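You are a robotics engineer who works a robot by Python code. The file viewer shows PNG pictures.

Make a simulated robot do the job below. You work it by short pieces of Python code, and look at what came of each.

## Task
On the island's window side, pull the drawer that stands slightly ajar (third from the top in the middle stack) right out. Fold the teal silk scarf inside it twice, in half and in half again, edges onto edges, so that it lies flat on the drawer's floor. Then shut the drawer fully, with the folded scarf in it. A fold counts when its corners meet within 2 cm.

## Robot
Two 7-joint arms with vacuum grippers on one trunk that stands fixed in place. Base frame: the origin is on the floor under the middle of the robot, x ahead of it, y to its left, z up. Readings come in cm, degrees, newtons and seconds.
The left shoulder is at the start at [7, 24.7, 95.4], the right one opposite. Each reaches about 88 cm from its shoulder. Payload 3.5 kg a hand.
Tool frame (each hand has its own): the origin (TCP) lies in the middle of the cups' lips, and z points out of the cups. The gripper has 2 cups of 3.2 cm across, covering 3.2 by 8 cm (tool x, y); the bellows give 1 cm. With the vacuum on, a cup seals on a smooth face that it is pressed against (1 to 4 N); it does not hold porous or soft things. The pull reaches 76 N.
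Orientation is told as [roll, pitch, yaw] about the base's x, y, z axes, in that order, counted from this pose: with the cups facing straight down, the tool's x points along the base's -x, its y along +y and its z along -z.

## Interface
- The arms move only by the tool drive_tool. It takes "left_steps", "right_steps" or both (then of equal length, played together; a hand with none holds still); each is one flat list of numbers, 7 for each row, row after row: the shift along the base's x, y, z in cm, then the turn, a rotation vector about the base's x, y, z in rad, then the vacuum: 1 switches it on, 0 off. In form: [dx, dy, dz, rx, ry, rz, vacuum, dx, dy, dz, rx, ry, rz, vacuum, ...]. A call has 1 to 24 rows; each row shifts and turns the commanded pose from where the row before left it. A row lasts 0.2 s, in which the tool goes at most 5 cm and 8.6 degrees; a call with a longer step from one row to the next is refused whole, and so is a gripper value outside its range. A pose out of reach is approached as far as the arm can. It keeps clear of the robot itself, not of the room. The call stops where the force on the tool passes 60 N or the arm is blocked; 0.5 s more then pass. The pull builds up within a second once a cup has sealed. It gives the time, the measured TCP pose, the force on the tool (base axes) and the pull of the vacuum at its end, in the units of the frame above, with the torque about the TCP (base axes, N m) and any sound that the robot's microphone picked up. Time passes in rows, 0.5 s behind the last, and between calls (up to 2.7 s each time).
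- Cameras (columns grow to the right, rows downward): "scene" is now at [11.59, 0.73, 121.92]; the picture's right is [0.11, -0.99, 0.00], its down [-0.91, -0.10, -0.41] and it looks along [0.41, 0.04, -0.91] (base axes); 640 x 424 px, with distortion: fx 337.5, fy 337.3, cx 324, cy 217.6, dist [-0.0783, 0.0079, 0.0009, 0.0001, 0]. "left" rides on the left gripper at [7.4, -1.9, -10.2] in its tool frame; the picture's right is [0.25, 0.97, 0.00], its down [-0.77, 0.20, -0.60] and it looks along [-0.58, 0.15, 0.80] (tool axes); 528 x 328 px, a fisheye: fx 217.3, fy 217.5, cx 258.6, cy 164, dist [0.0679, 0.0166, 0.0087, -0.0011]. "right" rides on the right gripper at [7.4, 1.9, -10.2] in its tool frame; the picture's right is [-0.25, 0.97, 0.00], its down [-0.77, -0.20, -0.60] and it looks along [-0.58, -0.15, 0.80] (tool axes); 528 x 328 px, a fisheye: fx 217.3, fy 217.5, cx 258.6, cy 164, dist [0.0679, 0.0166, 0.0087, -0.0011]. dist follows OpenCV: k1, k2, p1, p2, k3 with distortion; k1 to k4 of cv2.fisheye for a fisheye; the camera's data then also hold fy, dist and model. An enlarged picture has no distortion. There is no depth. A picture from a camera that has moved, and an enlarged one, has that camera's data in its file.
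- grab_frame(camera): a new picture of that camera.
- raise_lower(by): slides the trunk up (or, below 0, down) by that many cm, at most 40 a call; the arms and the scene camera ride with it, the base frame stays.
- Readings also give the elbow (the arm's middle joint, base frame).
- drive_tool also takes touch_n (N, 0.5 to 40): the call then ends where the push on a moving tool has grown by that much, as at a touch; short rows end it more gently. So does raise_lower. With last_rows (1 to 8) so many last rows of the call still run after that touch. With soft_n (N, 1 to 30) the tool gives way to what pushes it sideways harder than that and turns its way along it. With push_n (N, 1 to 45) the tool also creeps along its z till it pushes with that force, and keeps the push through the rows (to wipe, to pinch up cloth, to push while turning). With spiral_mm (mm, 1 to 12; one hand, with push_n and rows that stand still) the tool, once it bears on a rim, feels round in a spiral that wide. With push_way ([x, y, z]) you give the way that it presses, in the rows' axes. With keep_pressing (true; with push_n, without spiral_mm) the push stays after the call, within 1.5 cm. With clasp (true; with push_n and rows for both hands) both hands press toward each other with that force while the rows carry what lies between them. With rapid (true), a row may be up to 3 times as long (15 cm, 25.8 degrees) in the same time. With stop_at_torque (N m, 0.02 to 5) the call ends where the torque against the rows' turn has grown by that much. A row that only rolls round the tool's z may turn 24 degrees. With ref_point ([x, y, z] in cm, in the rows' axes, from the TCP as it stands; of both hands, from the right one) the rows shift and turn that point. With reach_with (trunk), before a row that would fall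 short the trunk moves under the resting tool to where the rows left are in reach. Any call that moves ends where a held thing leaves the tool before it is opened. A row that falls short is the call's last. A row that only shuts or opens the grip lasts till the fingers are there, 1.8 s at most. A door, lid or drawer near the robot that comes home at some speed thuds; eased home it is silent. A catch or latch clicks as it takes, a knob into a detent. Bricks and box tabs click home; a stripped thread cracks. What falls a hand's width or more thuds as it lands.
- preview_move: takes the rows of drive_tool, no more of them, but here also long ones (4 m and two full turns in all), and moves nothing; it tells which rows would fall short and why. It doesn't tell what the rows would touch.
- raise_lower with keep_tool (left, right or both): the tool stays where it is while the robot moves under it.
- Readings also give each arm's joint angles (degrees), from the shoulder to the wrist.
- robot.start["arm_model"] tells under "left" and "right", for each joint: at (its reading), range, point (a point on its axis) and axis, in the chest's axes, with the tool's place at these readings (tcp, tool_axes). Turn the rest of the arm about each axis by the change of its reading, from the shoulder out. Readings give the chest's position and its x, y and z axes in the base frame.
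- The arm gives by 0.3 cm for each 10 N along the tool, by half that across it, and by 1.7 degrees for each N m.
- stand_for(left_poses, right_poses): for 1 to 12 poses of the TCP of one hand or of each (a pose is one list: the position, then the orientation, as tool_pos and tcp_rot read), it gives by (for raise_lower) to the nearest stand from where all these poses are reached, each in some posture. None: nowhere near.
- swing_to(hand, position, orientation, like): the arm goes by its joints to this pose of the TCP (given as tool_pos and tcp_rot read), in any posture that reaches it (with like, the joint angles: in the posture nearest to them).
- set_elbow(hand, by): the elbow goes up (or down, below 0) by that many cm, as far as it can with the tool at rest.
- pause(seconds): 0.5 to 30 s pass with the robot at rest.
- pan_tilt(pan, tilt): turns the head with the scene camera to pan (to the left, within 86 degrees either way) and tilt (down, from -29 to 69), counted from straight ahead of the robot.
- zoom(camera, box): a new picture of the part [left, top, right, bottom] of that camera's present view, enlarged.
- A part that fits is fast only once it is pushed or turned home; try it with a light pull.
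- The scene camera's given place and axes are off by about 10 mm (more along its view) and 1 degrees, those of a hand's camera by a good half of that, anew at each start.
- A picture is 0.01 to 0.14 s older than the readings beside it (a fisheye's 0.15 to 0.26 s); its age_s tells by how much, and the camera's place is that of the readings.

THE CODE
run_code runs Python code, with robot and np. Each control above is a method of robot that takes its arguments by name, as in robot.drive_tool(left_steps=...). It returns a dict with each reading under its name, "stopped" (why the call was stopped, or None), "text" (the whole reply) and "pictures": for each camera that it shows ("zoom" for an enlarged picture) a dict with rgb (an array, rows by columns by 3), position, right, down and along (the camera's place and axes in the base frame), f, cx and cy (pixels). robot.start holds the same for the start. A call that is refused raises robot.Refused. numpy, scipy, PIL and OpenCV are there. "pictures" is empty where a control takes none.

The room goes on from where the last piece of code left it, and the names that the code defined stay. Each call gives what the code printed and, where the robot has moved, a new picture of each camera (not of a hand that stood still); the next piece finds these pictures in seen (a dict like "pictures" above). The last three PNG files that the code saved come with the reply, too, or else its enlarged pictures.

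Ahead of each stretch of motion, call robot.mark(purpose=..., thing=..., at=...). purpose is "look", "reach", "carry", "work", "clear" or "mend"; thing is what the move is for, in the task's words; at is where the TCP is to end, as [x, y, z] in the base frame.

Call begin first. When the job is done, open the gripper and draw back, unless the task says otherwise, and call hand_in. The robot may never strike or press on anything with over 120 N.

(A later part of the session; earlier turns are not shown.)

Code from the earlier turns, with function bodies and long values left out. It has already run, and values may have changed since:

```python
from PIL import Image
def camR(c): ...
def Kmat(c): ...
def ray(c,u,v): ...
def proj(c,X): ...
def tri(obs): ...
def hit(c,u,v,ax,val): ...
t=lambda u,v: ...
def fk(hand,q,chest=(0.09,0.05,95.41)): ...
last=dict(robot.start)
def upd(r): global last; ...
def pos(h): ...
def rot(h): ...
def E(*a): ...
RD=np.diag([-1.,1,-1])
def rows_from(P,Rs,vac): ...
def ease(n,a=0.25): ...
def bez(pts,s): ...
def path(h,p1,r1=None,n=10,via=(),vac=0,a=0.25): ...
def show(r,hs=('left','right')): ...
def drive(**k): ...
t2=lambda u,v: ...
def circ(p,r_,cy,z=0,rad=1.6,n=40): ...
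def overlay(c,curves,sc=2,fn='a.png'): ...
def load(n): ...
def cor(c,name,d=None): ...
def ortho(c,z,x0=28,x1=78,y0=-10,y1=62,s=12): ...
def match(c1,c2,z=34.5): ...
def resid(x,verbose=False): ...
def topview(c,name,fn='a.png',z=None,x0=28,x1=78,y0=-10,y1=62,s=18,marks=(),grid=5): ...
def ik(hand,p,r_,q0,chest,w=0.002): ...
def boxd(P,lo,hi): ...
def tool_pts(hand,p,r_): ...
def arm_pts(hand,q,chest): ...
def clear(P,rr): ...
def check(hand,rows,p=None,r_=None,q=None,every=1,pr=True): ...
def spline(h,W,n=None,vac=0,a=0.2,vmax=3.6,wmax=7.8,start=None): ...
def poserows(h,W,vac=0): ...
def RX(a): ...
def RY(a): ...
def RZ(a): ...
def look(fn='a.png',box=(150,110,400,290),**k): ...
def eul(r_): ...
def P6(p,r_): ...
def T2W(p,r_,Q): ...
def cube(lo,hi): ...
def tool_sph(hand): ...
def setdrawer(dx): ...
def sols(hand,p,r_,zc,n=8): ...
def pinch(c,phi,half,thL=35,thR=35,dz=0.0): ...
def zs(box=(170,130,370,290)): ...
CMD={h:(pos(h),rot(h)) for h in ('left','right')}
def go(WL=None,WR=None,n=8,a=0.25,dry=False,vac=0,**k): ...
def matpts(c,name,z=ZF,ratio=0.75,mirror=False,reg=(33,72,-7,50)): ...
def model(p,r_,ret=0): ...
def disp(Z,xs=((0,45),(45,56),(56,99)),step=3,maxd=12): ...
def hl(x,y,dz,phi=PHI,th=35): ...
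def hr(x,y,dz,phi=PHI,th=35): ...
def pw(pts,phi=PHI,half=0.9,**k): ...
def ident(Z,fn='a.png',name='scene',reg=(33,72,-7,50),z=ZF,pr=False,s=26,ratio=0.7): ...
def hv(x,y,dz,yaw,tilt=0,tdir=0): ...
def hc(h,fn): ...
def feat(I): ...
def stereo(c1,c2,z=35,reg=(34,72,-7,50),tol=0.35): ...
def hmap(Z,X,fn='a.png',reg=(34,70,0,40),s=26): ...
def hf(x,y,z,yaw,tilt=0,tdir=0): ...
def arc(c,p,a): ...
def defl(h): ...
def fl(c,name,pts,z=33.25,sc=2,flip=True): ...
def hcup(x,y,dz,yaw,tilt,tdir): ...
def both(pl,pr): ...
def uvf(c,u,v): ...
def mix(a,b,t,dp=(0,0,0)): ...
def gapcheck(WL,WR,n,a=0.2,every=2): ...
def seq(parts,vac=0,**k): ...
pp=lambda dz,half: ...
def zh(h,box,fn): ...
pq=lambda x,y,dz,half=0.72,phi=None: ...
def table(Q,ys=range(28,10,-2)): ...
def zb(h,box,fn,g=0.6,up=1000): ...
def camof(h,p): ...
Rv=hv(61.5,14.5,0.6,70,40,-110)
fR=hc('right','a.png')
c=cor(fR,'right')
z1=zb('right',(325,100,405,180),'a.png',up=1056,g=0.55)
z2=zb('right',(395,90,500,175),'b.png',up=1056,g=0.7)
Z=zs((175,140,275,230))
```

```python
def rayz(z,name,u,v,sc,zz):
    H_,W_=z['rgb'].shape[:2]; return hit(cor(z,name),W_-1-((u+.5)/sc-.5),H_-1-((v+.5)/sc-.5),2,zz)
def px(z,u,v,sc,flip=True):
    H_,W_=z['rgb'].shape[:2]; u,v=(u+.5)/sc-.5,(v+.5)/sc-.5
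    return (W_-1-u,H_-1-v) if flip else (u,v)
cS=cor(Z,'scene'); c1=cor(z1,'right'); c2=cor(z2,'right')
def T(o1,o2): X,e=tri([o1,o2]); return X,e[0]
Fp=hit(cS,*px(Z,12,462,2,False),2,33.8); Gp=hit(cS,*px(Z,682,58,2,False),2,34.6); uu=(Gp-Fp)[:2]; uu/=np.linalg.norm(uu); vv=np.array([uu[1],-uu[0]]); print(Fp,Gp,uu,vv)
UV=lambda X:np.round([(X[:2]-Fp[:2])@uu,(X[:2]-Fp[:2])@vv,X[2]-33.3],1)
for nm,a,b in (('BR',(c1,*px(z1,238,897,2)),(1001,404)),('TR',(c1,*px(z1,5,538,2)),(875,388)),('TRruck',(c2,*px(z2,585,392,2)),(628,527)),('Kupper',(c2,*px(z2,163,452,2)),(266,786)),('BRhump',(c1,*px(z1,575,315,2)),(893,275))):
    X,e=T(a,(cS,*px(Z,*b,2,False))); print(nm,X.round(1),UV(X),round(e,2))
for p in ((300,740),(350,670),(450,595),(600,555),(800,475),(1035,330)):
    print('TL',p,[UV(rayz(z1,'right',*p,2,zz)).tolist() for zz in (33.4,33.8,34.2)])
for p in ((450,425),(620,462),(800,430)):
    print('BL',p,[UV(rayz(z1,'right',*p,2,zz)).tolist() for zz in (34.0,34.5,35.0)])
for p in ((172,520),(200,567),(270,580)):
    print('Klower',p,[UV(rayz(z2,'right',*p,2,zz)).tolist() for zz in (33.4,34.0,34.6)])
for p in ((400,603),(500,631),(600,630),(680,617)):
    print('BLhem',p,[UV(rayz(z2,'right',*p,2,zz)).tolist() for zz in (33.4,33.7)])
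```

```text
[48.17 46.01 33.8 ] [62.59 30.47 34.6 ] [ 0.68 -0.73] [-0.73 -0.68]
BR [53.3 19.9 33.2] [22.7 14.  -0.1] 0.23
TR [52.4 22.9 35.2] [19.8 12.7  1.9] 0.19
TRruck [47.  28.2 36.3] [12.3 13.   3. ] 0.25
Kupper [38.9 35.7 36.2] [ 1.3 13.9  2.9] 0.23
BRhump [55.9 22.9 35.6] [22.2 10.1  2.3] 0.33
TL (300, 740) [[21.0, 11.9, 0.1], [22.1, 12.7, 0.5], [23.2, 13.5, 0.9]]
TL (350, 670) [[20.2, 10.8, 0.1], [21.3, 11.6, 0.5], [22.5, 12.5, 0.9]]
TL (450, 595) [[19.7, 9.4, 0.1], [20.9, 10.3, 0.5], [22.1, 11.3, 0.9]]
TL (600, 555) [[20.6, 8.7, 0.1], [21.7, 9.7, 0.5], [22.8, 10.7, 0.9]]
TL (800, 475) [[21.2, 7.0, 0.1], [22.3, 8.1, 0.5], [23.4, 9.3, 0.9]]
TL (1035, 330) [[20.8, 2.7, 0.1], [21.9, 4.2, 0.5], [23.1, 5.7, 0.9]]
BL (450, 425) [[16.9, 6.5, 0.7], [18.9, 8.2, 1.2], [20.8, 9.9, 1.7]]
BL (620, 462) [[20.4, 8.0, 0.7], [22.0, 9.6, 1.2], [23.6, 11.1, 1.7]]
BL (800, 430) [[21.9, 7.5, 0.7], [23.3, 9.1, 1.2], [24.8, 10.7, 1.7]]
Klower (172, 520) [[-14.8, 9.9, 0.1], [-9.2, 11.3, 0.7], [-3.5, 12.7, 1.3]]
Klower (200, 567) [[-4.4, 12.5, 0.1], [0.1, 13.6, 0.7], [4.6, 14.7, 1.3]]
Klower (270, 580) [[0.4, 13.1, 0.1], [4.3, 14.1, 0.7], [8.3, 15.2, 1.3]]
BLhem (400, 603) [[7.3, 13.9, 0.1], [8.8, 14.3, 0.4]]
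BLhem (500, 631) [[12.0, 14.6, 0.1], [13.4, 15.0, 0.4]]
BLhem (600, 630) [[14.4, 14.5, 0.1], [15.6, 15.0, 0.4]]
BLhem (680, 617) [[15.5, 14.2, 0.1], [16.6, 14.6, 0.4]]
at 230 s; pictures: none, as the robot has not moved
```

```python
fL2=robot.grab_frame(camera='left')['pictures']['left']; zl=robot.zoom(camera='left',box=[110,70,410,290])['pictures']['zoom']
zr=robot.zoom(camera='right',box=[320,80,500,190])['pictures']['zoom']; reg=(37,66,18,48)
Ps=[stereo(cS,cor(zl,'left'),z=34.3,reg=reg),stereo(cS,cor(fL2,'left'),z=34.3,reg=reg),stereo(cS,cor(zr,'right'),z=34.6,reg=reg),stereo(cS,c2,z=34.6,reg=reg)]
print([len(p) for p in Ps]); Q=np.vstack([p for p in Ps if len(p)])
def tableUV(Q):
    W_=np.array([UV(q) for q in Q]); print('u\\v',' '.join('%5d'%v for v in range(1,17,2)))
    for u0 in range(23,-1,-2):
        print('%3d'%u0,' '.join(('%5.1f'%np.median(W_[m,2]) if m.sum()>1 else '    .') for m in [(abs(W_[:,0]-u0)<1)&(abs(W_[:,1]-v0)<1) for v0 in range(1,17,2)]))
tableUV(Q)
XY=lambda u,v:Fp[:2]+u*uu+v*vv
print(XY(9.5,11),XY(16,11.5),XY(21.5,13.3))
for (u,v) in ((9.5,11),(16,11.5)):
  for th,yaw in ((35,90),(45,90),(45,70),(45,50),(55,70)):
    p=hv(*XY(u,v),1.2,yaw,th,yaw-180); q,e=ik('right',p[0],p[1],np.array(last['right_joint angles']),np.array(last['chest position'])); A,a=tool_pts('right',*p); B,b=arm_pts('right',q,np.array(last['chest position']))
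    print(u,v,th,yaw,'err%.1f'%e,q.round(),clear(A,a),clear(B,b),camof('right',p).round(1))
```

```text
[598, 427, 46, 55]
u\v     1     3     5     7     9    11    13    15
 23     .     .     .     .     .     .     .     .
 21   0.9   1.3     .     .     .     .   1.3     .
 19   0.9   1.0   0.8     .     .     .   1.1   0.6
 17   0.6   0.6   0.6     .     .     .   1.0   0.7
 15   0.5   0.6     .     .     .   0.3     .     .
 13   0.7   0.8     .     .     .   2.1     .   0.6
 11   0.5   0.6     .     .     .     .   0.7   0.1
  9     .     .     .     .     .     .   0.5   0.3
  7     .     .     .     .     .     .     .   0.4
  5     .     .     .   1.0     .     .     .     .
  3     .     .     .     .   1.9     .   1.4     .
  1   1.0   0.5   0.1   1.1   1.6   2.6     .     .
[46.57 31.57] [50.63 26.46] [53.05 21.21]
9.5 11 35 90 err1.6 [  58.  -23.   91.   41.   42.    8. -131.] (7.8, 'front', 8) (5.1, 'front', 8) [44.7 19.7 39.6]
9.5 11 45 90 err0.0 [  64.  -23.   69.   42.   24.   -9. -112.] (7.8, 'front', 8) (5.3, 'front', 9) [44.7 19.1 37.7]
9.5 11 45 70 err0.0 [ 69. -23.  58.  55.  16.  11. -84.] (3.2, 'front', 8) (2.9, 'front', 14) [40.5 20.5 37.7]
9.5 11 45 50 err0.0 [ 61. -23.  70.  56.  21.  33. -81.] (-0.9, 'front', 8) (-1.0, 'front', 17) [37.1 23.3 37.7]
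9.5 11 55 70 err0.0 [ 66. -19.  55.  58.   1.  13. -88.] (2.4, 'front', 8) (1.3, 'front', 10) [40.5 20.4 35.7]
16 11.5 35 90 err0.0 [  71.  -23.   62.   40.   30.  -15. -106.] (10.6, 'h2', 8) (9.1, 'front', 9) [48.7 14.6 39.6]
16 11.5 45 90 err0.0 [ 73. -19.  51.  48.   9. -16. -94.] (11.6, 'cab', 8) (8.2, 'front', 9) [48.7 14.  37.7]
16 11.5 45 70 err0.0 [ 73. -16.  56.  59.  12.   7. -83.] (7.2, 'front', 8) (6.4, 'front', 10) [44.6 15.4 37.7]
16 11.5 45 50 err0.0 [ 70. -18.  61.  62.  19.  28. -70.] (3.2, 'front', 8) (3.1, 'front', 17) [41.2 18.2 37.7]
16 11.5 55 70 err0.0 [ 68. -12.  56.  61.  -1.  10. -90.] (6.5, 'front', 8) (4.4, 'front', 10) [44.5 15.3 35.7]
at 230 s; pictures: 453_zoom.png, 454_zoom.png
```

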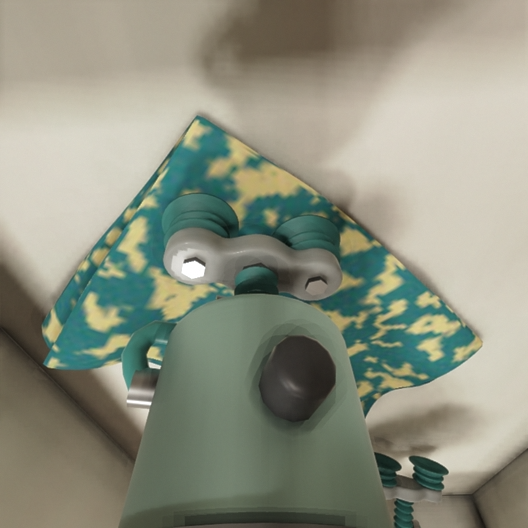

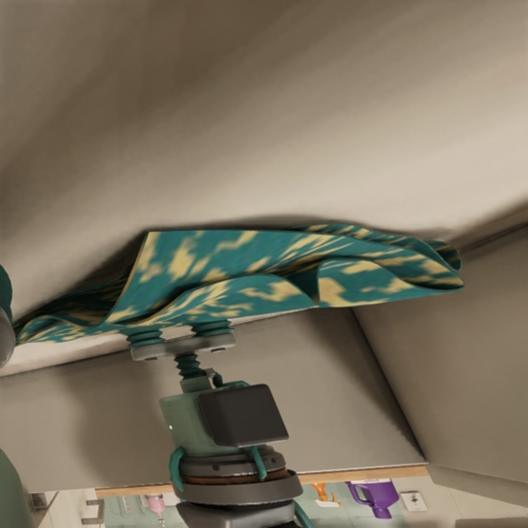

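```python
WA=[hf(49.9,40.6,35.8,-106),hf(*XY(7.6,8.0),37.3,-70),hf(*XY(8.2,10.2),36.0,-49),hf(*XY(9.2,10.4),34.55,-47)]
WB=[hf(*XY(14.8,10.9),34.45,-47)]
go(WA+WB,None,n=18,dry=True)
```

```text
left
1 [49.99 40.96 33.55] err0.0 tool (5.8, 'wallL', 9) arm (11.1, 'h2', 13) [  91.   46.   42.   85.   43.   -4. -158.]
4 [49.73 40.08 36.21] err0.0 tool (6.7, 'wallL', 9) arm (10.9, 'h2', 15) [  94.   47.   44.   90.   47.   -3. -150.]
7 [48.53 37.17 37.11] err0.0 tool (9.2, 'front', 9) arm (10.3, 'front', 17) [  94.   48.   48.   95.   51.    1. -128.]
10 [47.24 34.65 37.27] err0.0 tool (5.6, 'front', 9) arm (9.1, 'front', 17) [  92.   48.   52.   99.   53.    4. -107.]
13 [46.27 33.07 36.  ] err0.0 tool (3.0, 'front', 9) arm (7.8, 'front', 17) [ 89.  47.  54. 100.  54.   7. -88.]
16 [49.3  28.91 34.45] err0.0 tool (5.8, 'front', 9) arm (8.9, 'h2', 11) [ 86.  39.  57.  93.  54.   5. -83.]
18 [50.25 27.75 34.45] err0.0 tool (6.8, 'front', 9) arm (8.1, 'h2', 11) [ 85.  37.  57.  91.  54.   4. -83.]
every row is in reach
at 230 s; pictures: scene
```

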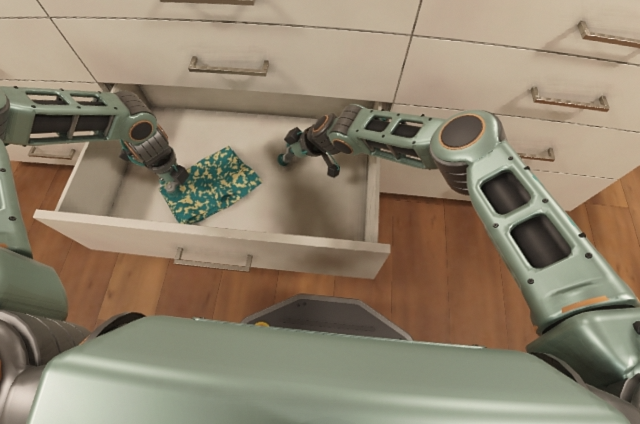

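```python
def seq1(h,parts,**k):
    rows=[]; s=CMD[h]
    for Ws,n in parts:
        rows+=list(spline(h,Ws,n=n,a=0.25,start=s)); s=Ws[-1]
    r=drive(**{h+'_steps':rows},**k); CMD[h]=(pos(h),rot(h)) if r['stopped'] else s; return r
robot.mark(purpose='work',thing='teal silk scarf (smooth the top layer out to the corner)',at=list(WB[-1][0]))
r=seq1('left',[(WA,14),(WB,8)])
z1=zb('right',(325,95,495,185),'a.png',up=1056,g=0.65); z2=zb('right',(335,100,425,180),'b.png',up=1056,g=0.6)
Z=zs((175,140,275,230)); Image.fromarray(Z['rgb']).resize((1280,848),Image.LANCZOS).save('c.png')
```

```text
t 234.8 stopped None chest [0.04, -0.08, 80.59] []
  left [50.04, 27.81, 34.29] [-0.1, 0.0, -47.1] F [1.0, -0.2, 0.3] T [-0.01, 0.02, -0.03] pull 0.2 q [85.1, 36.7, 56.9, 91.4, 54.1, 4.5, -82.8] el [37.03, 43.81, 76.56]
at 235 s; pictures: scene, left, a.png, b.png, c.png
```

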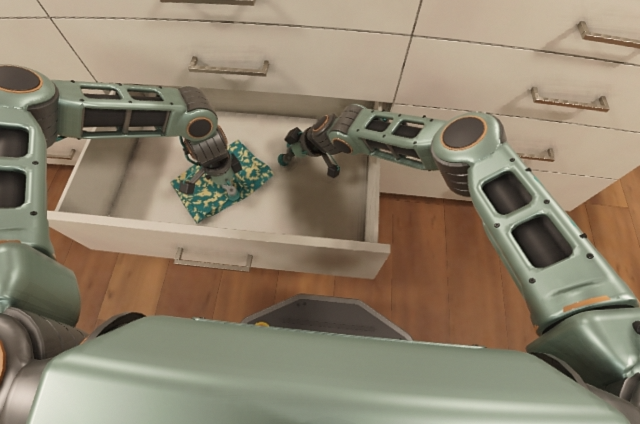

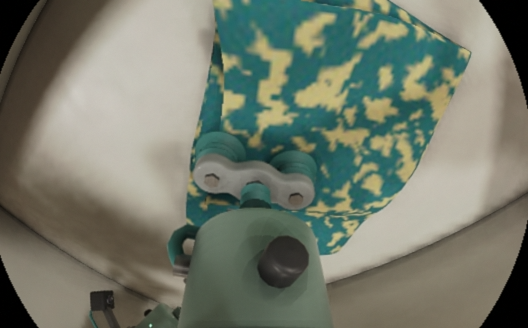

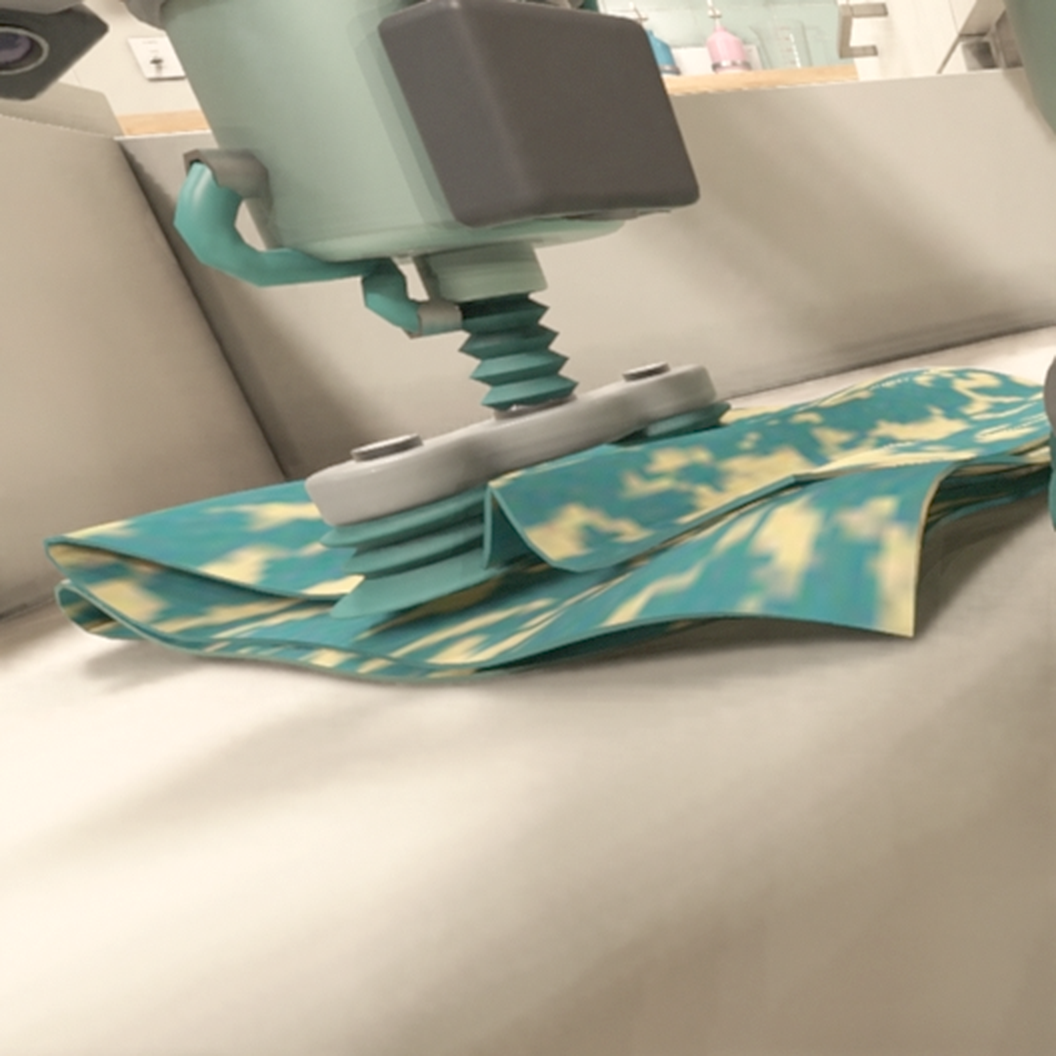

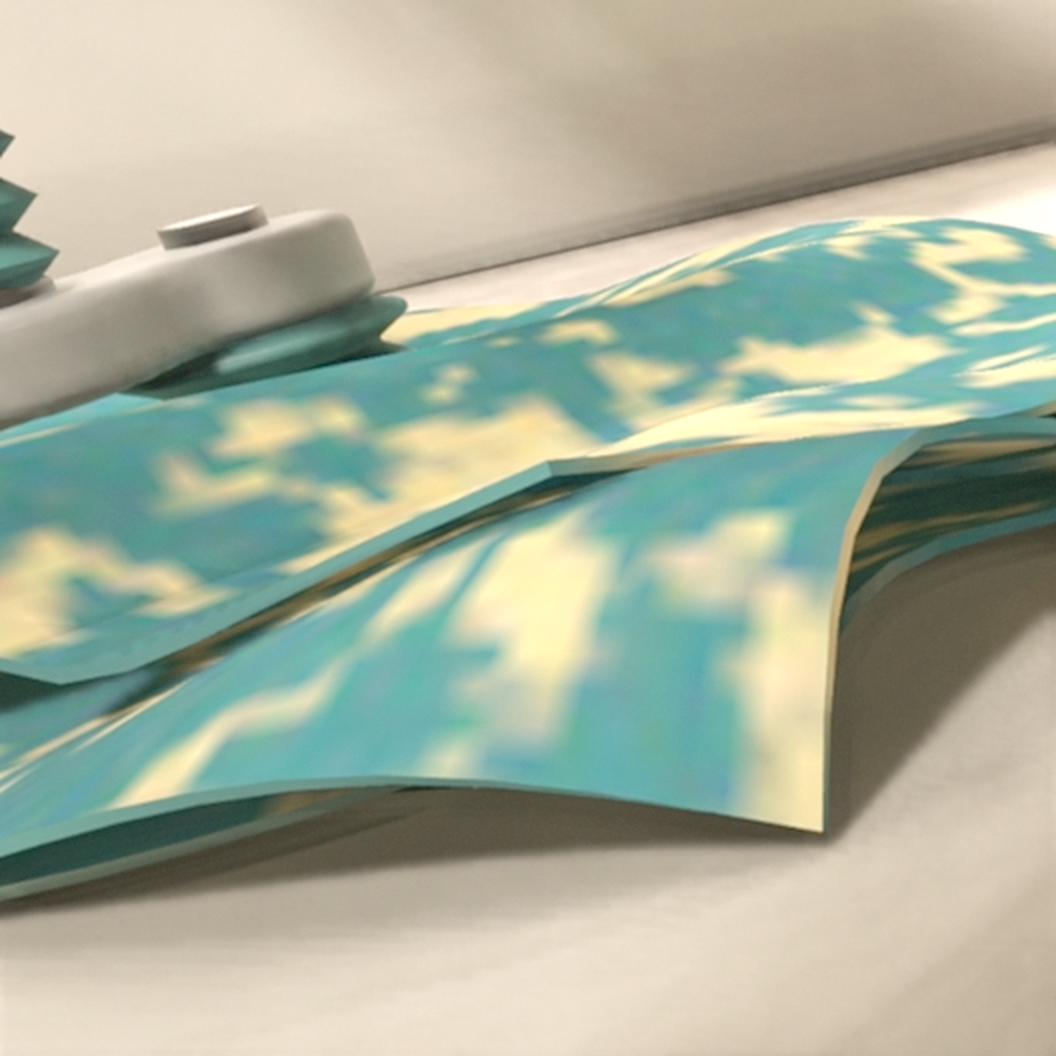

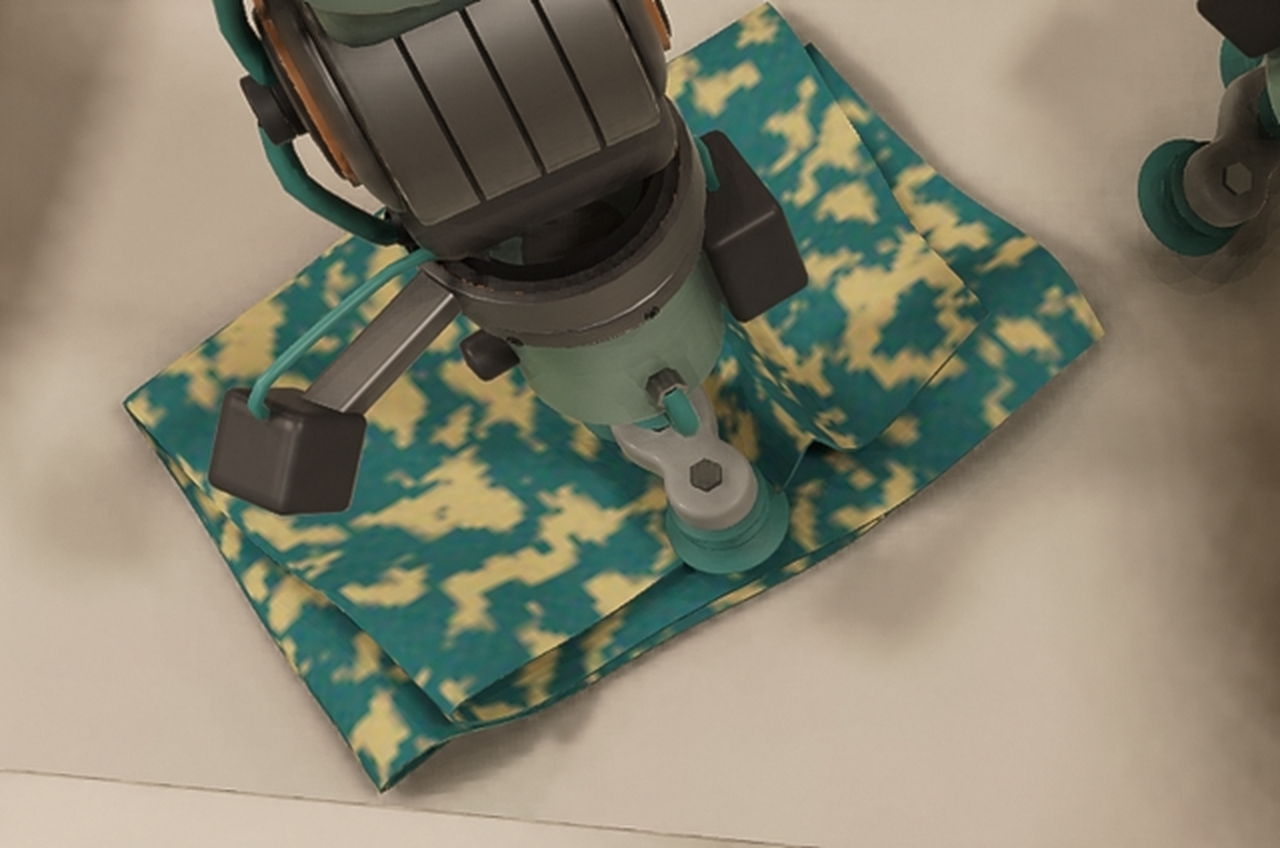

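```python
cS=cor(Z,'scene'); c1=cor(z1,'right'); c2=cor(z2,'right')
Fp=hit(cS,*px(Z,124,404,2,False),2,33.8); Gp=hit(cS,*px(Z,769,2,2,False),2,34.6); uu=(Gp-Fp)[:2]; uu/=np.linalg.norm(uu); vv=np.array([uu[1],-uu[0]]); print(Fp,Gp,uu,vv)
for nm,a,b in (('BR',(c2,*px(z2,824,831,2)),(1104,333)),('TR',(c2,*px(z2,550,465,2)),(988,316)),('TRruck',(c1,*px(z1,489,485,2)),(812,441)),('TRdip',(c1,*px(z1,575,571,2)),(858,448)),('Kupper',(c1,*px(z1,46,541,2)),(449,718)),('Klower',(c1,*px(z1,56,593,2)),(382,789)),('BRhump',(c2,*px(z2,925,430,2)),(1040,243))):
    X,e=T(a,(cS,*px(Z,*b,2,False))); print(nm,X.round(1),UV(X),round(e,2))
print('left TCP',UV(pos('left')))
ch=np.array(last['chest position'])
for x,y in ((54,23),(56,21),(54,18),(56,16),(54,14)):
  for th,yaw in ((25,133),(35,133),(45,133),(35,110),(35,50),(20,50)):
    p=hv(x,y,0,yaw,th,yaw-180); q,e=ik('right',p[0],p[1],np.array(last['right_joint angles']),ch); A,a=tool_pts('right',*p); B,b=arm_pts('right',q,ch)
    print(x,y,th,yaw,'err%.1f'%e,q.round(),min(clear(A,a),clear(B,b)))
```

```text
[50.26 43.54 33.8 ] [64.79 28.42 34.6 ] [ 0.69 -0.72] [-0.72 -0.69]
BR [55.6 17.3 33.4] [22.6 14.3  0.1] 0.05
TR [54.6 20.1 35.6] [19.9 13.2  2.3] 0.09
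TRruck [49.9 23.9 36.2] [13.9 13.9  2.9] 0.06
TRdip [50.7 23.2 34.4] [15.  13.8  1.1] 0.05
Kupper [41.  31.4 36.2] [ 2.3 15.1  2.9] 0.02
Klower [39.5 33.3 34.8] [-0.1 14.8  1.5] 0.15
BRhump [57.  19.1 35.4] [22.3 12.1  2.1] 0.03
left TCP [11.2 11.1  1. ]
54 23 25 133 err5.4 [  76.  -23.   48.   37.   28.  -36. -137.] (2.6, 'cab', 8)
54 23 35 133 err4.9 [  74.  -23.   39.   32.   11.  -48. -124.] (1.0, 'cab', 8)
54 23 45 133 err4.8 [  69.  -23.   36.   24.   -0.  -57. -116.] (0.8, 'cab', 8)
54 23 35 110 err1.9 [  72.  -23.   45.   32.   17.  -38. -112.] (4.5, 'cab', 8)
54 23 35 50 err0.0 [ 71. -19.  61.  52.  29.  15. -69.] (7.6, 'front', 10)
54 23 20 50 err0.9 [  48.  -23.  125.   37.   40.   51. -132.] (2.4, 'front', 7)
56 21 25 133 err5.1 [  77.  -23.   40.   34.   21.  -42. -131.] (0.6, 'cab', 8)
56 21 35 133 err4.7 [  73.  -23.   32.   27.    4.  -53. -118.] (-0.8, 'cab', 8)
56 21 45 133 err4.9 [  68.  -23.   34.   18.   -2.  -61. -115.] (-0.2, 'cab', 8)
56 21 35 110 err1.7 [  72.  -23.   38.   27.    9.  -43. -105.] (2.6, 'cab', 8)
56 21 35 50 err0.0 [ 72. -17.  61.  52.  28.  13. -70.] (8.8, 'front', 9)
56 21 20 50 err0.4 [  49.  -23.  130.   33.   39.   52. -139.] (2.9, 'front', 7)
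54 18 25 133 err2.7 [  77.  -23.   37.   35.   22.  -45. -131.] (2.6, 'cab', 8)
54 18 35 133 err2.2 [  73.  -23.   28.   26.    0.  -58. -115.] (1.0, 'cab', 8)
54 18 45 133 err2.6 [  66.  -23.   32.   15.   -2.  -67. -116.] (0.8, 'cab', 8)
54 18 35 110 err0.0 [  75.  -20.   38.   36.   10.  -42. -106.] (4.4, 'cab', 17)
54 18 35 50 err0.0 [ 74. -10.  60.  65.  27.  19. -68.] (7.7, 'front', 9)
54 18 20 50 err0.0 [ 76. -21.  58.  48.  43.   2. -64.] (8.7, 'front', 9)
56 16 25 133 err2.5 [  77.  -23.   29.   31.   12.  -51. -123.] (0.6, 'cab', 8)
56 16 35 133 err2.2 [  70.  -23.   24.   18.   -4.  -63. -112.] (-0.8, 'cab', 8)
56 16 45 133 err3.0 [  65.  -22.   32.   10.   -0.  -70. -119.] (-0.2, 'cab', 8)
56 16 35 110 err0.0 [  74.  -19.   36.   31.    8.  -46. -106.] (2.5, 'cab', 17)
56 16 35 50 err0.0 [ 75.  -8.  60.  64.  26.  16. -70.] (7.4, 'wallR', 10)
56 16 20 50 err0.0 [ 76. -19.  57.  48.  42.  -1. -66.] (10.1, 'cab', 17)
54 14 25 133 err0.7 [  78.  -23.   29.   34.   15.  -52. -125.] (2.6, 'cab', 8)
54 14 35 133 err0.3 [  68.  -23.   23.   16.   -4.  -67. -112.] (1.0, 'cab', 8)
54 14 45 133 err1.2 [  64.  -21.   32.   10.   -0.  -73. -120.] (0.8, 'cab', 8)
54 14 35 110 err0.0 [  79.  -13.   40.   47.   10.  -37. -109.] (4.4, 'cab', 17)
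54 14 35 50 err0.0 [ 76.  -4.  59.  73.  25.  21. -68.] (6.6, 'wallR', 10)
54 14 20 50 err0.0 [ 78. -14.  58.  59.  41.   5. -62.] (8.7, 'front', 9)
at 235 s; pictures: none, as the robot has not moved
```

```python
def lips(p):
    out=[]
    for s in (2.4,-2.4):
        A=circ(p[0],p[1],s,n=145); out.append(A[A[:,2].argmin()])
    return out
LP=hf(*pos('left')[:2],33.15,-47)
for yaw,th,td in ((50,35,-130),(50,30,-140),(60,33,-130),(45,30,-145)):
    for (u,v) in ((18,11.6),(20.9,12.3)):
        p=hv(0,0,0,yaw,th,td); l=lips(p); k=int(np.argmin([q[:2]@uu for q in l])); p=(p[0]+np.r_[XY(u,v)-l[k][:2],0],p[1])
        print(yaw,th,td,[UV(q).tolist() for q in lips(p)]); both(LP,p)
```

```text
50 35 -130 [[18.0, 11.6, 0.1], [22.8, 11.1, 0.1]]
left [50.04 27.81 33.15] err0.0 [ 84.  36.  57.  90.  53.   5. -83.] (6.6, 'front', 9) (8.2, 'h2', 11)
right [57.05 21.99 34.32] err0.0 [ 71. -20.  60.  46.  28.  10. -71.] (10.7, 'front', 9) (8.7, 'front', 9)
gap 1.5 (np.int64(11), np.int64(11))
50 35 -130 [[20.9, 12.3, 0.1], [25.7, 11.8, 0.1]]
left [50.04 27.81 33.15] err0.0 [ 84.  36.  57.  90.  53.   5. -83.] (6.6, 'front', 9) (8.2, 'h2', 11)
right [58.55 19.41 34.32] err0.0 [ 72. -16.  60.  49.  27.   9. -72.] (10.6, 'cab', 11) (9.2, 'wallR', 9)
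gap 4.4 (np.int64(11), np.int64(11))
50 30 -140 [[18.0, 11.6, 0.1], [22.8, 11.2, 0.5]]
left [50.04 27.81 33.15] err0.0 [ 84.  36.  57.  90.  53.   5. -83.] (6.6, 'front', 9) (8.2, 'h2', 11)
right [57.23 21.84 34.41] err0.0 [ 66. -23.  74.  36.  40.  17. -85.] (10.6, 'front', 9) (8.3, 'front', 8)
gap 1.0 (np.int64(11), np.int64(11))
50 30 -140 [[20.9, 12.3, 0.1], [25.7, 11.9, 0.5]]
left [50.04 27.81 33.15] err0.0 [ 84.  36.  57.  90.  53.   5. -83.] (6.6, 'front', 9) (8.2, 'h2', 11)
right [58.73 19.26 34.41] err0.0 [ 73. -22.  58.  42.  35.   8. -70.] (10.4, 'cab', 11) (10.0, 'front', 9)
gap 3.8 (np.int64(11), np.int64(11))
60 33 -130 [[18.0, 11.6, 0.1], [22.6, 10.4, 0.6]]
left [50.04 27.81 33.15] err0.0 [ 84.  36.  57.  90.  53.   5. -83.] (6.6, 'front', 9) (8.2, 'h2', 11)
right [57.27 22.3  34.5 ] err0.0 [ 73. -23.  56.  42.  29.   5. -77.] (11.1, 'h2', 8) (9.1, 'front', 9)
gap 0.9 (np.int64(11), np.int64(11))
60 33 -130 [[20.9, 12.3, 0.1], [25.5, 11.1, 0.6]]
left [50.04 27.81 33.15] err0.0 [ 84.  36.  57.  90.  53.   5. -83.] (6.6, 'front', 9) (8.2, 'h2', 11)
right [58.77 19.73 34.5 ] err0.0 [ 74. -19.  56.  45.  28.   4. -78.] (10.0, 'cab', 8) (9.9, 'cab', 17)
gap 3.7 (np.int64(11), np.int64(11))
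45 30 -145 [[18.0, 11.6, 0.1], [22.8, 11.6, 0.5]]
left [50.04 27.81 33.15] err0.0 [ 84.  36.  57.  90.  53.   5. -83.] (6.6, 'front', 9) (8.2, 'h2', 11)
right [57.15 21.59 34.41] err0.0 [ 65. -23.  77.  37.  41.  22. -83.] (9.9, 'front', 9) (7.9, 'front', 8)
gap 1.0 (np.int64(11), np.int64(11))
45 30 -145 [[20.9, 12.3, 0.1], [25.7, 12.3, 0.5]]
left [50.04 27.81 33.15] err0.0 [ 84.  36.  57.  90.  53.   5. -83.] (6.6, 'front', 9) (8.2, 'h2', 11)
right [58.66 19.02 34.41] err0.0 [ 73. -22.  59.  42.  37.  11. -66.] (10.4, 'cab', 11) (9.8, 'front', 9)
gap 3.8 (np.int64(11), np.int64(11))
at 235 s; pictures: none, as the robot has not moved
```

```python
def rcup(u,v,dz,yaw=50,th=35,td=-134):
    p=hv(0,0,dz,yaw,th,td); l=lips(p); k=int(np.argmin([q[:2]@uu for q in l])); return (p[0]+np.r_[XY(u,v)-l[k][:2],0],p[1])
LP=hv(*XY(11.0,11.0),-0.42,-47,8,134); RA=rcup(18.1,11.6,0.0)
both(LP,RA); print(LP[0],RA[0])
WRs=[(np.array([60.5,16.0,37.8]),mix(CMD['right'],RA,0.3)[1]),rcup(18.6,12.2,3.4),RA]
gapcheck([LP],WRs,12,every=3)
```

```text
left [49.95 27.99 33.21] err0.0 [ 83.  42.  57.  95.  45.   9. -87.] (5.5, 'front', 9) (9.2, 'front', 17)
right [57.19 21.81 34.41] err0.0 [ 71. -20.  60.  46.  29.  12. -71.] (10.6, 'front', 9) (8.6, 'front', 9)
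gap 2.6 (np.int64(11), np.int64(11))
[49.95 27.99 33.21] [57.19 21.81 34.41]
3 [50.2 27.8 34.2] [60.8 15.6 37.6] gap 8.0 (6.5, 'front', 9) (6.2, 'cab', 17) err 0.0 0.0
6 [50.1 27.9 33.8] [58.4 18.8 37.8] gap 4.2 (6.1, 'front', 9) (8.6, 'cab', 11) err 0.0 0.0
9 [50.  27.9 33.4] [57.1 21.3 37.5] gap 2.1 (5.7, 'front', 9) (10.0, 'cab', 11) err 0.0 0.0
12 [49.9 28.  33.2] [57.2 21.8 34.4] gap 2.6 (5.5, 'front', 9) (8.7, 'front', 9) err 0.0 0.0
every row is in reach
at 235 s; pictures: scene
```

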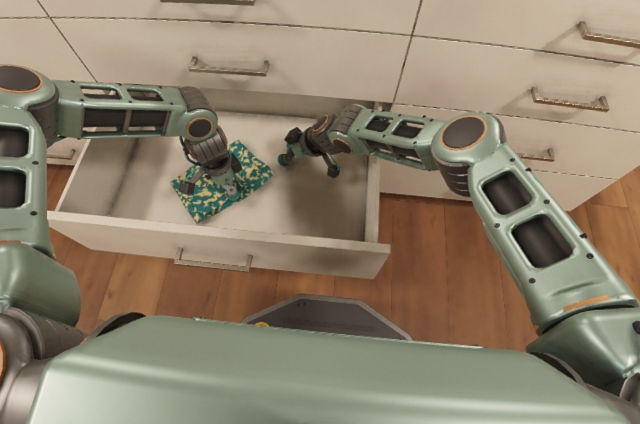

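```python
robot.mark(purpose='work',thing='teal silk scarf (hold it and draw the top corner onto the others)',at=list(RA[0]))
rl=list(spline('left',[LP],n=6,a=0.3,start=CMD['left']))+[0.]*7*7
rr=list(spline('right',WRs,n=13,a=0.25,start=CMD['right']))
r=drive(left_steps=rl,right_steps=rr); CMD['left']=LP; CMD['right']=RA
fL=hc('left','a.png'); fR=hc('right','b.png')
Z=zs((185,135,305,235)); Image.fromarray(Z['rgb']).resize((1280,848),Image.LANCZOS).save('c.png')
```

```text
t 237.7 stopped None chest [-0.15, -0.03, 80.49] []
  left [49.95, 28.08, 33.25] [0.0, -8.2, -47.1] F [0.0, -0.7, 2.8] T [0.06, 0.05, 0.02] pull 0.1 q [82.4, 42.9, 58.4, 95.0, 45.4, 8.9, -87.4] el [34.39, 46.93, 75.05]
  right [57.28, 21.71, 34.57] [-2.9, -34.8, 50.9] F [0.2, 0.5, -0.2] T [-0.02, 0.05, -0.01] pull 0.0 q [72.4, -19.6, 59.4, 47.9, 29.3, 12.3, -69.9] el [37.81, -9.91, 68.98]
at 238 s; pictures: scene, right, left, a.png, b.png, c.png
```

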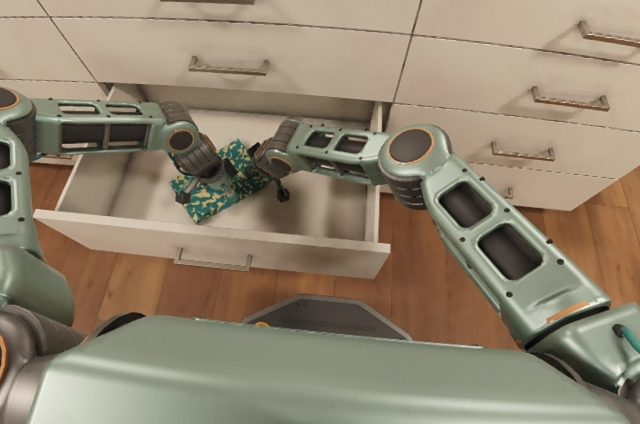

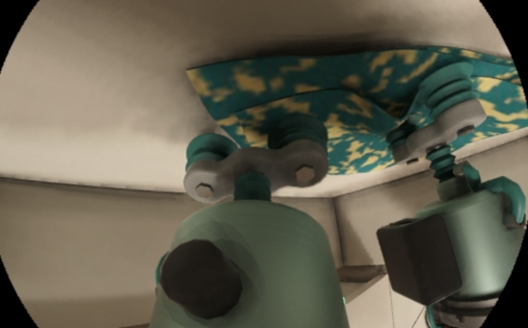

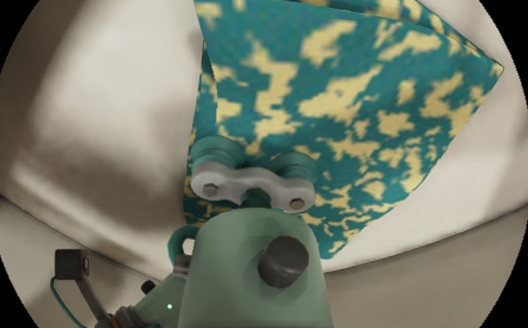

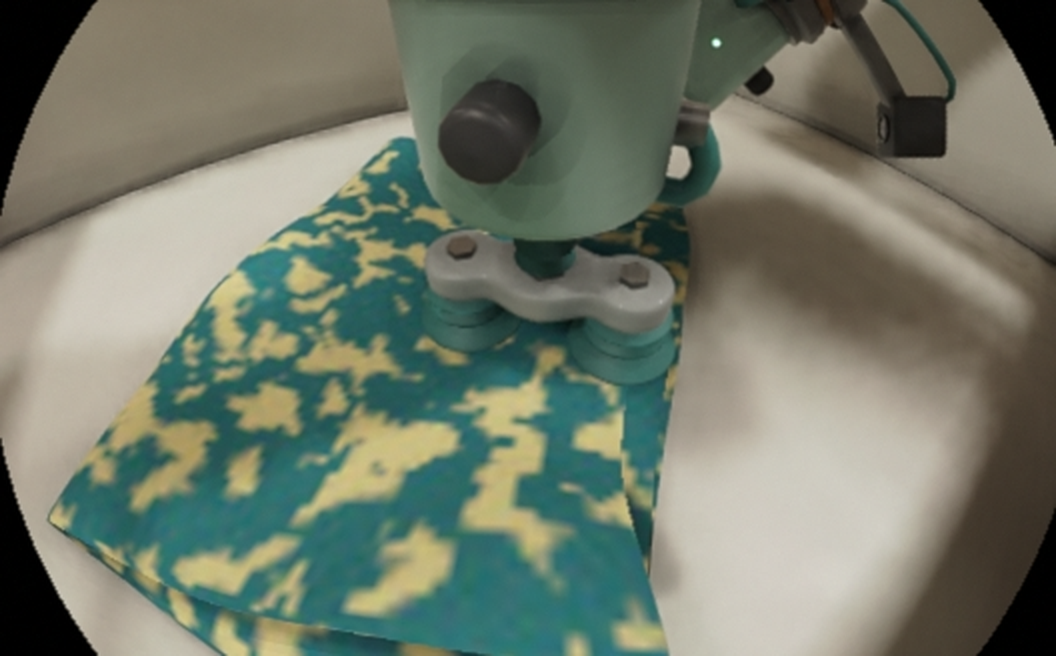

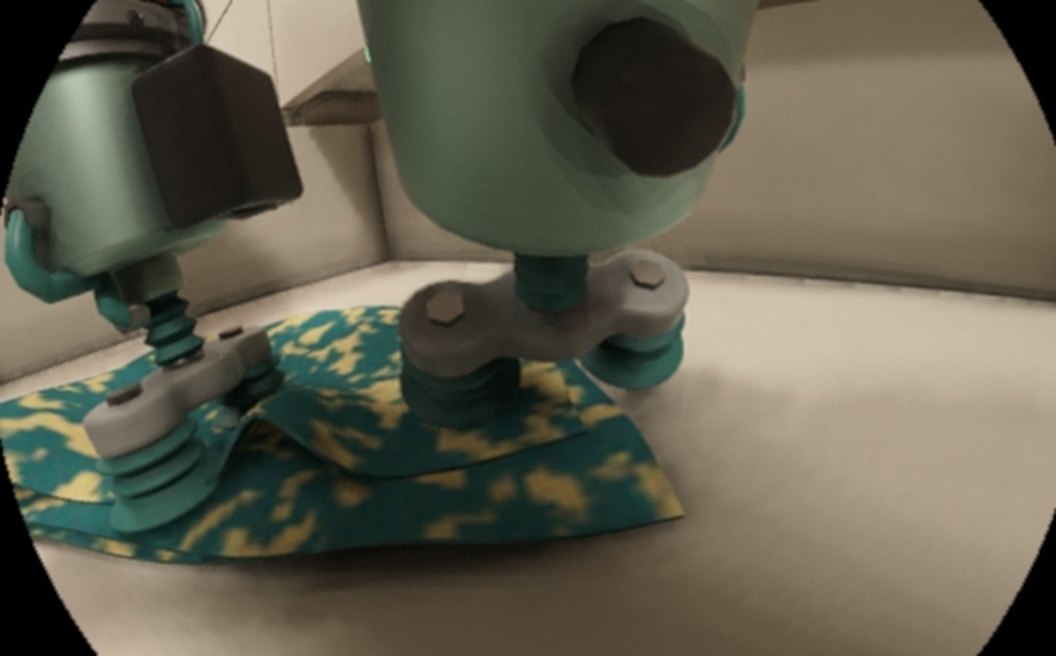

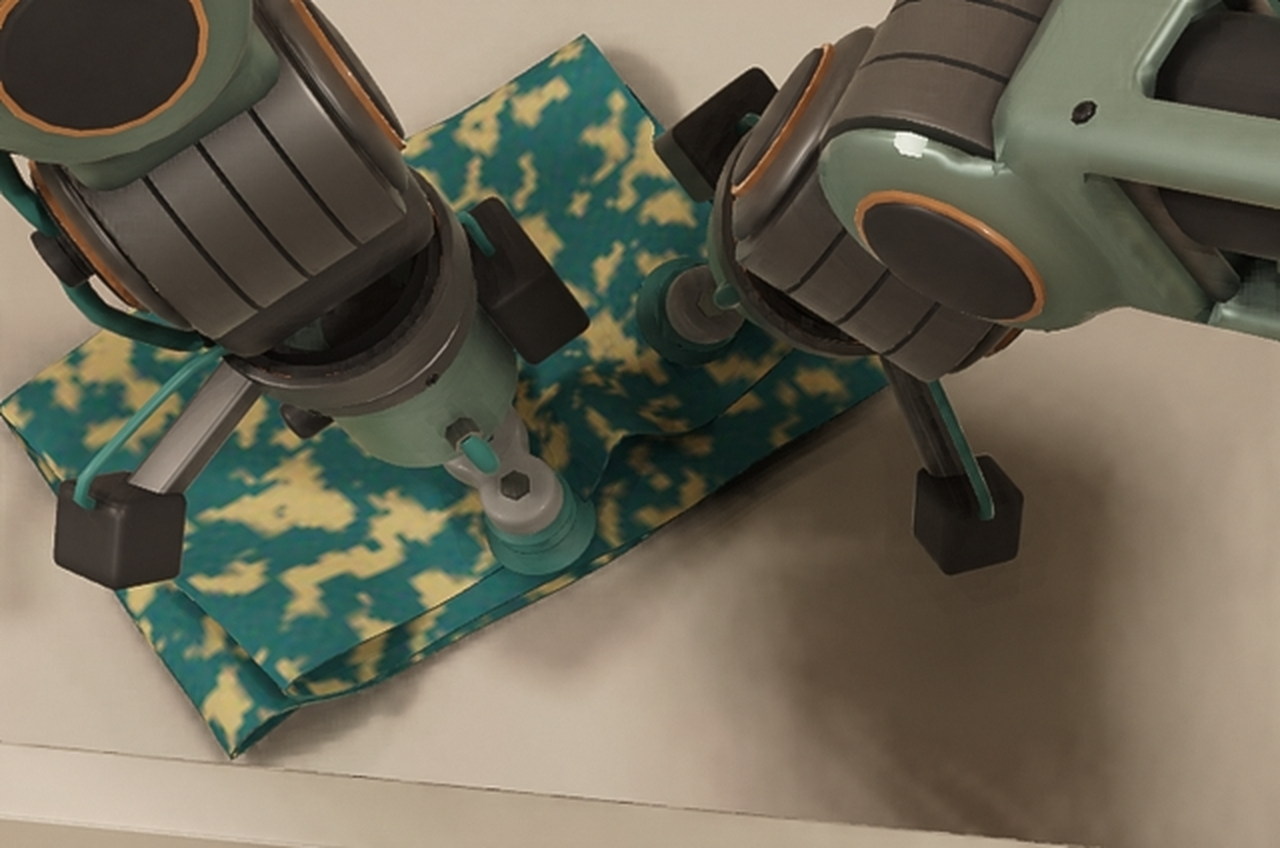

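```python
for zz in (33.6,34): print([UV(rayz(fR,'right',*p,2,zz)).tolist() for p in ((683,516),(585,430),(380,478),(400,548),(230,560))])
RB=rcup(19.6,12.7,-0.03)
r=go(None,[RB],n=6,a=0.3)
fR=hc('right','b.png'); z1=zb('right',(150,30,370,170),'a.png',up=1056,g=0.65)
```

```text
[[22.2, 15.8, 0.3], [21.1, 12.5, 0.3], [16.4, 13.3, 0.3], [17.2, 15.5, 0.3], [13.8, 15.7, 0.3]]
[[22.0, 16.2, 0.7], [21.0, 13.1, 0.7], [16.6, 13.9, 0.7], [17.4, 15.9, 0.7], [14.3, 16.1, 0.7]]
t 239.4 stopped None chest [-0.14, -0.03, 80.49] []
  right [57.48, 19.82, 34.42] [-2.9, -34.8, 50.9] F [0.4, 0.1, 0.6] T [0.0, 0.03, 0.01] pull 0.2 q [73.5, -16.5, 59.0, 52.1, 28.4, 13.2, -69.4] el [38.83, -12.01, 69.31]
at 239 s; pictures: scene, right, b.png, a.png
```

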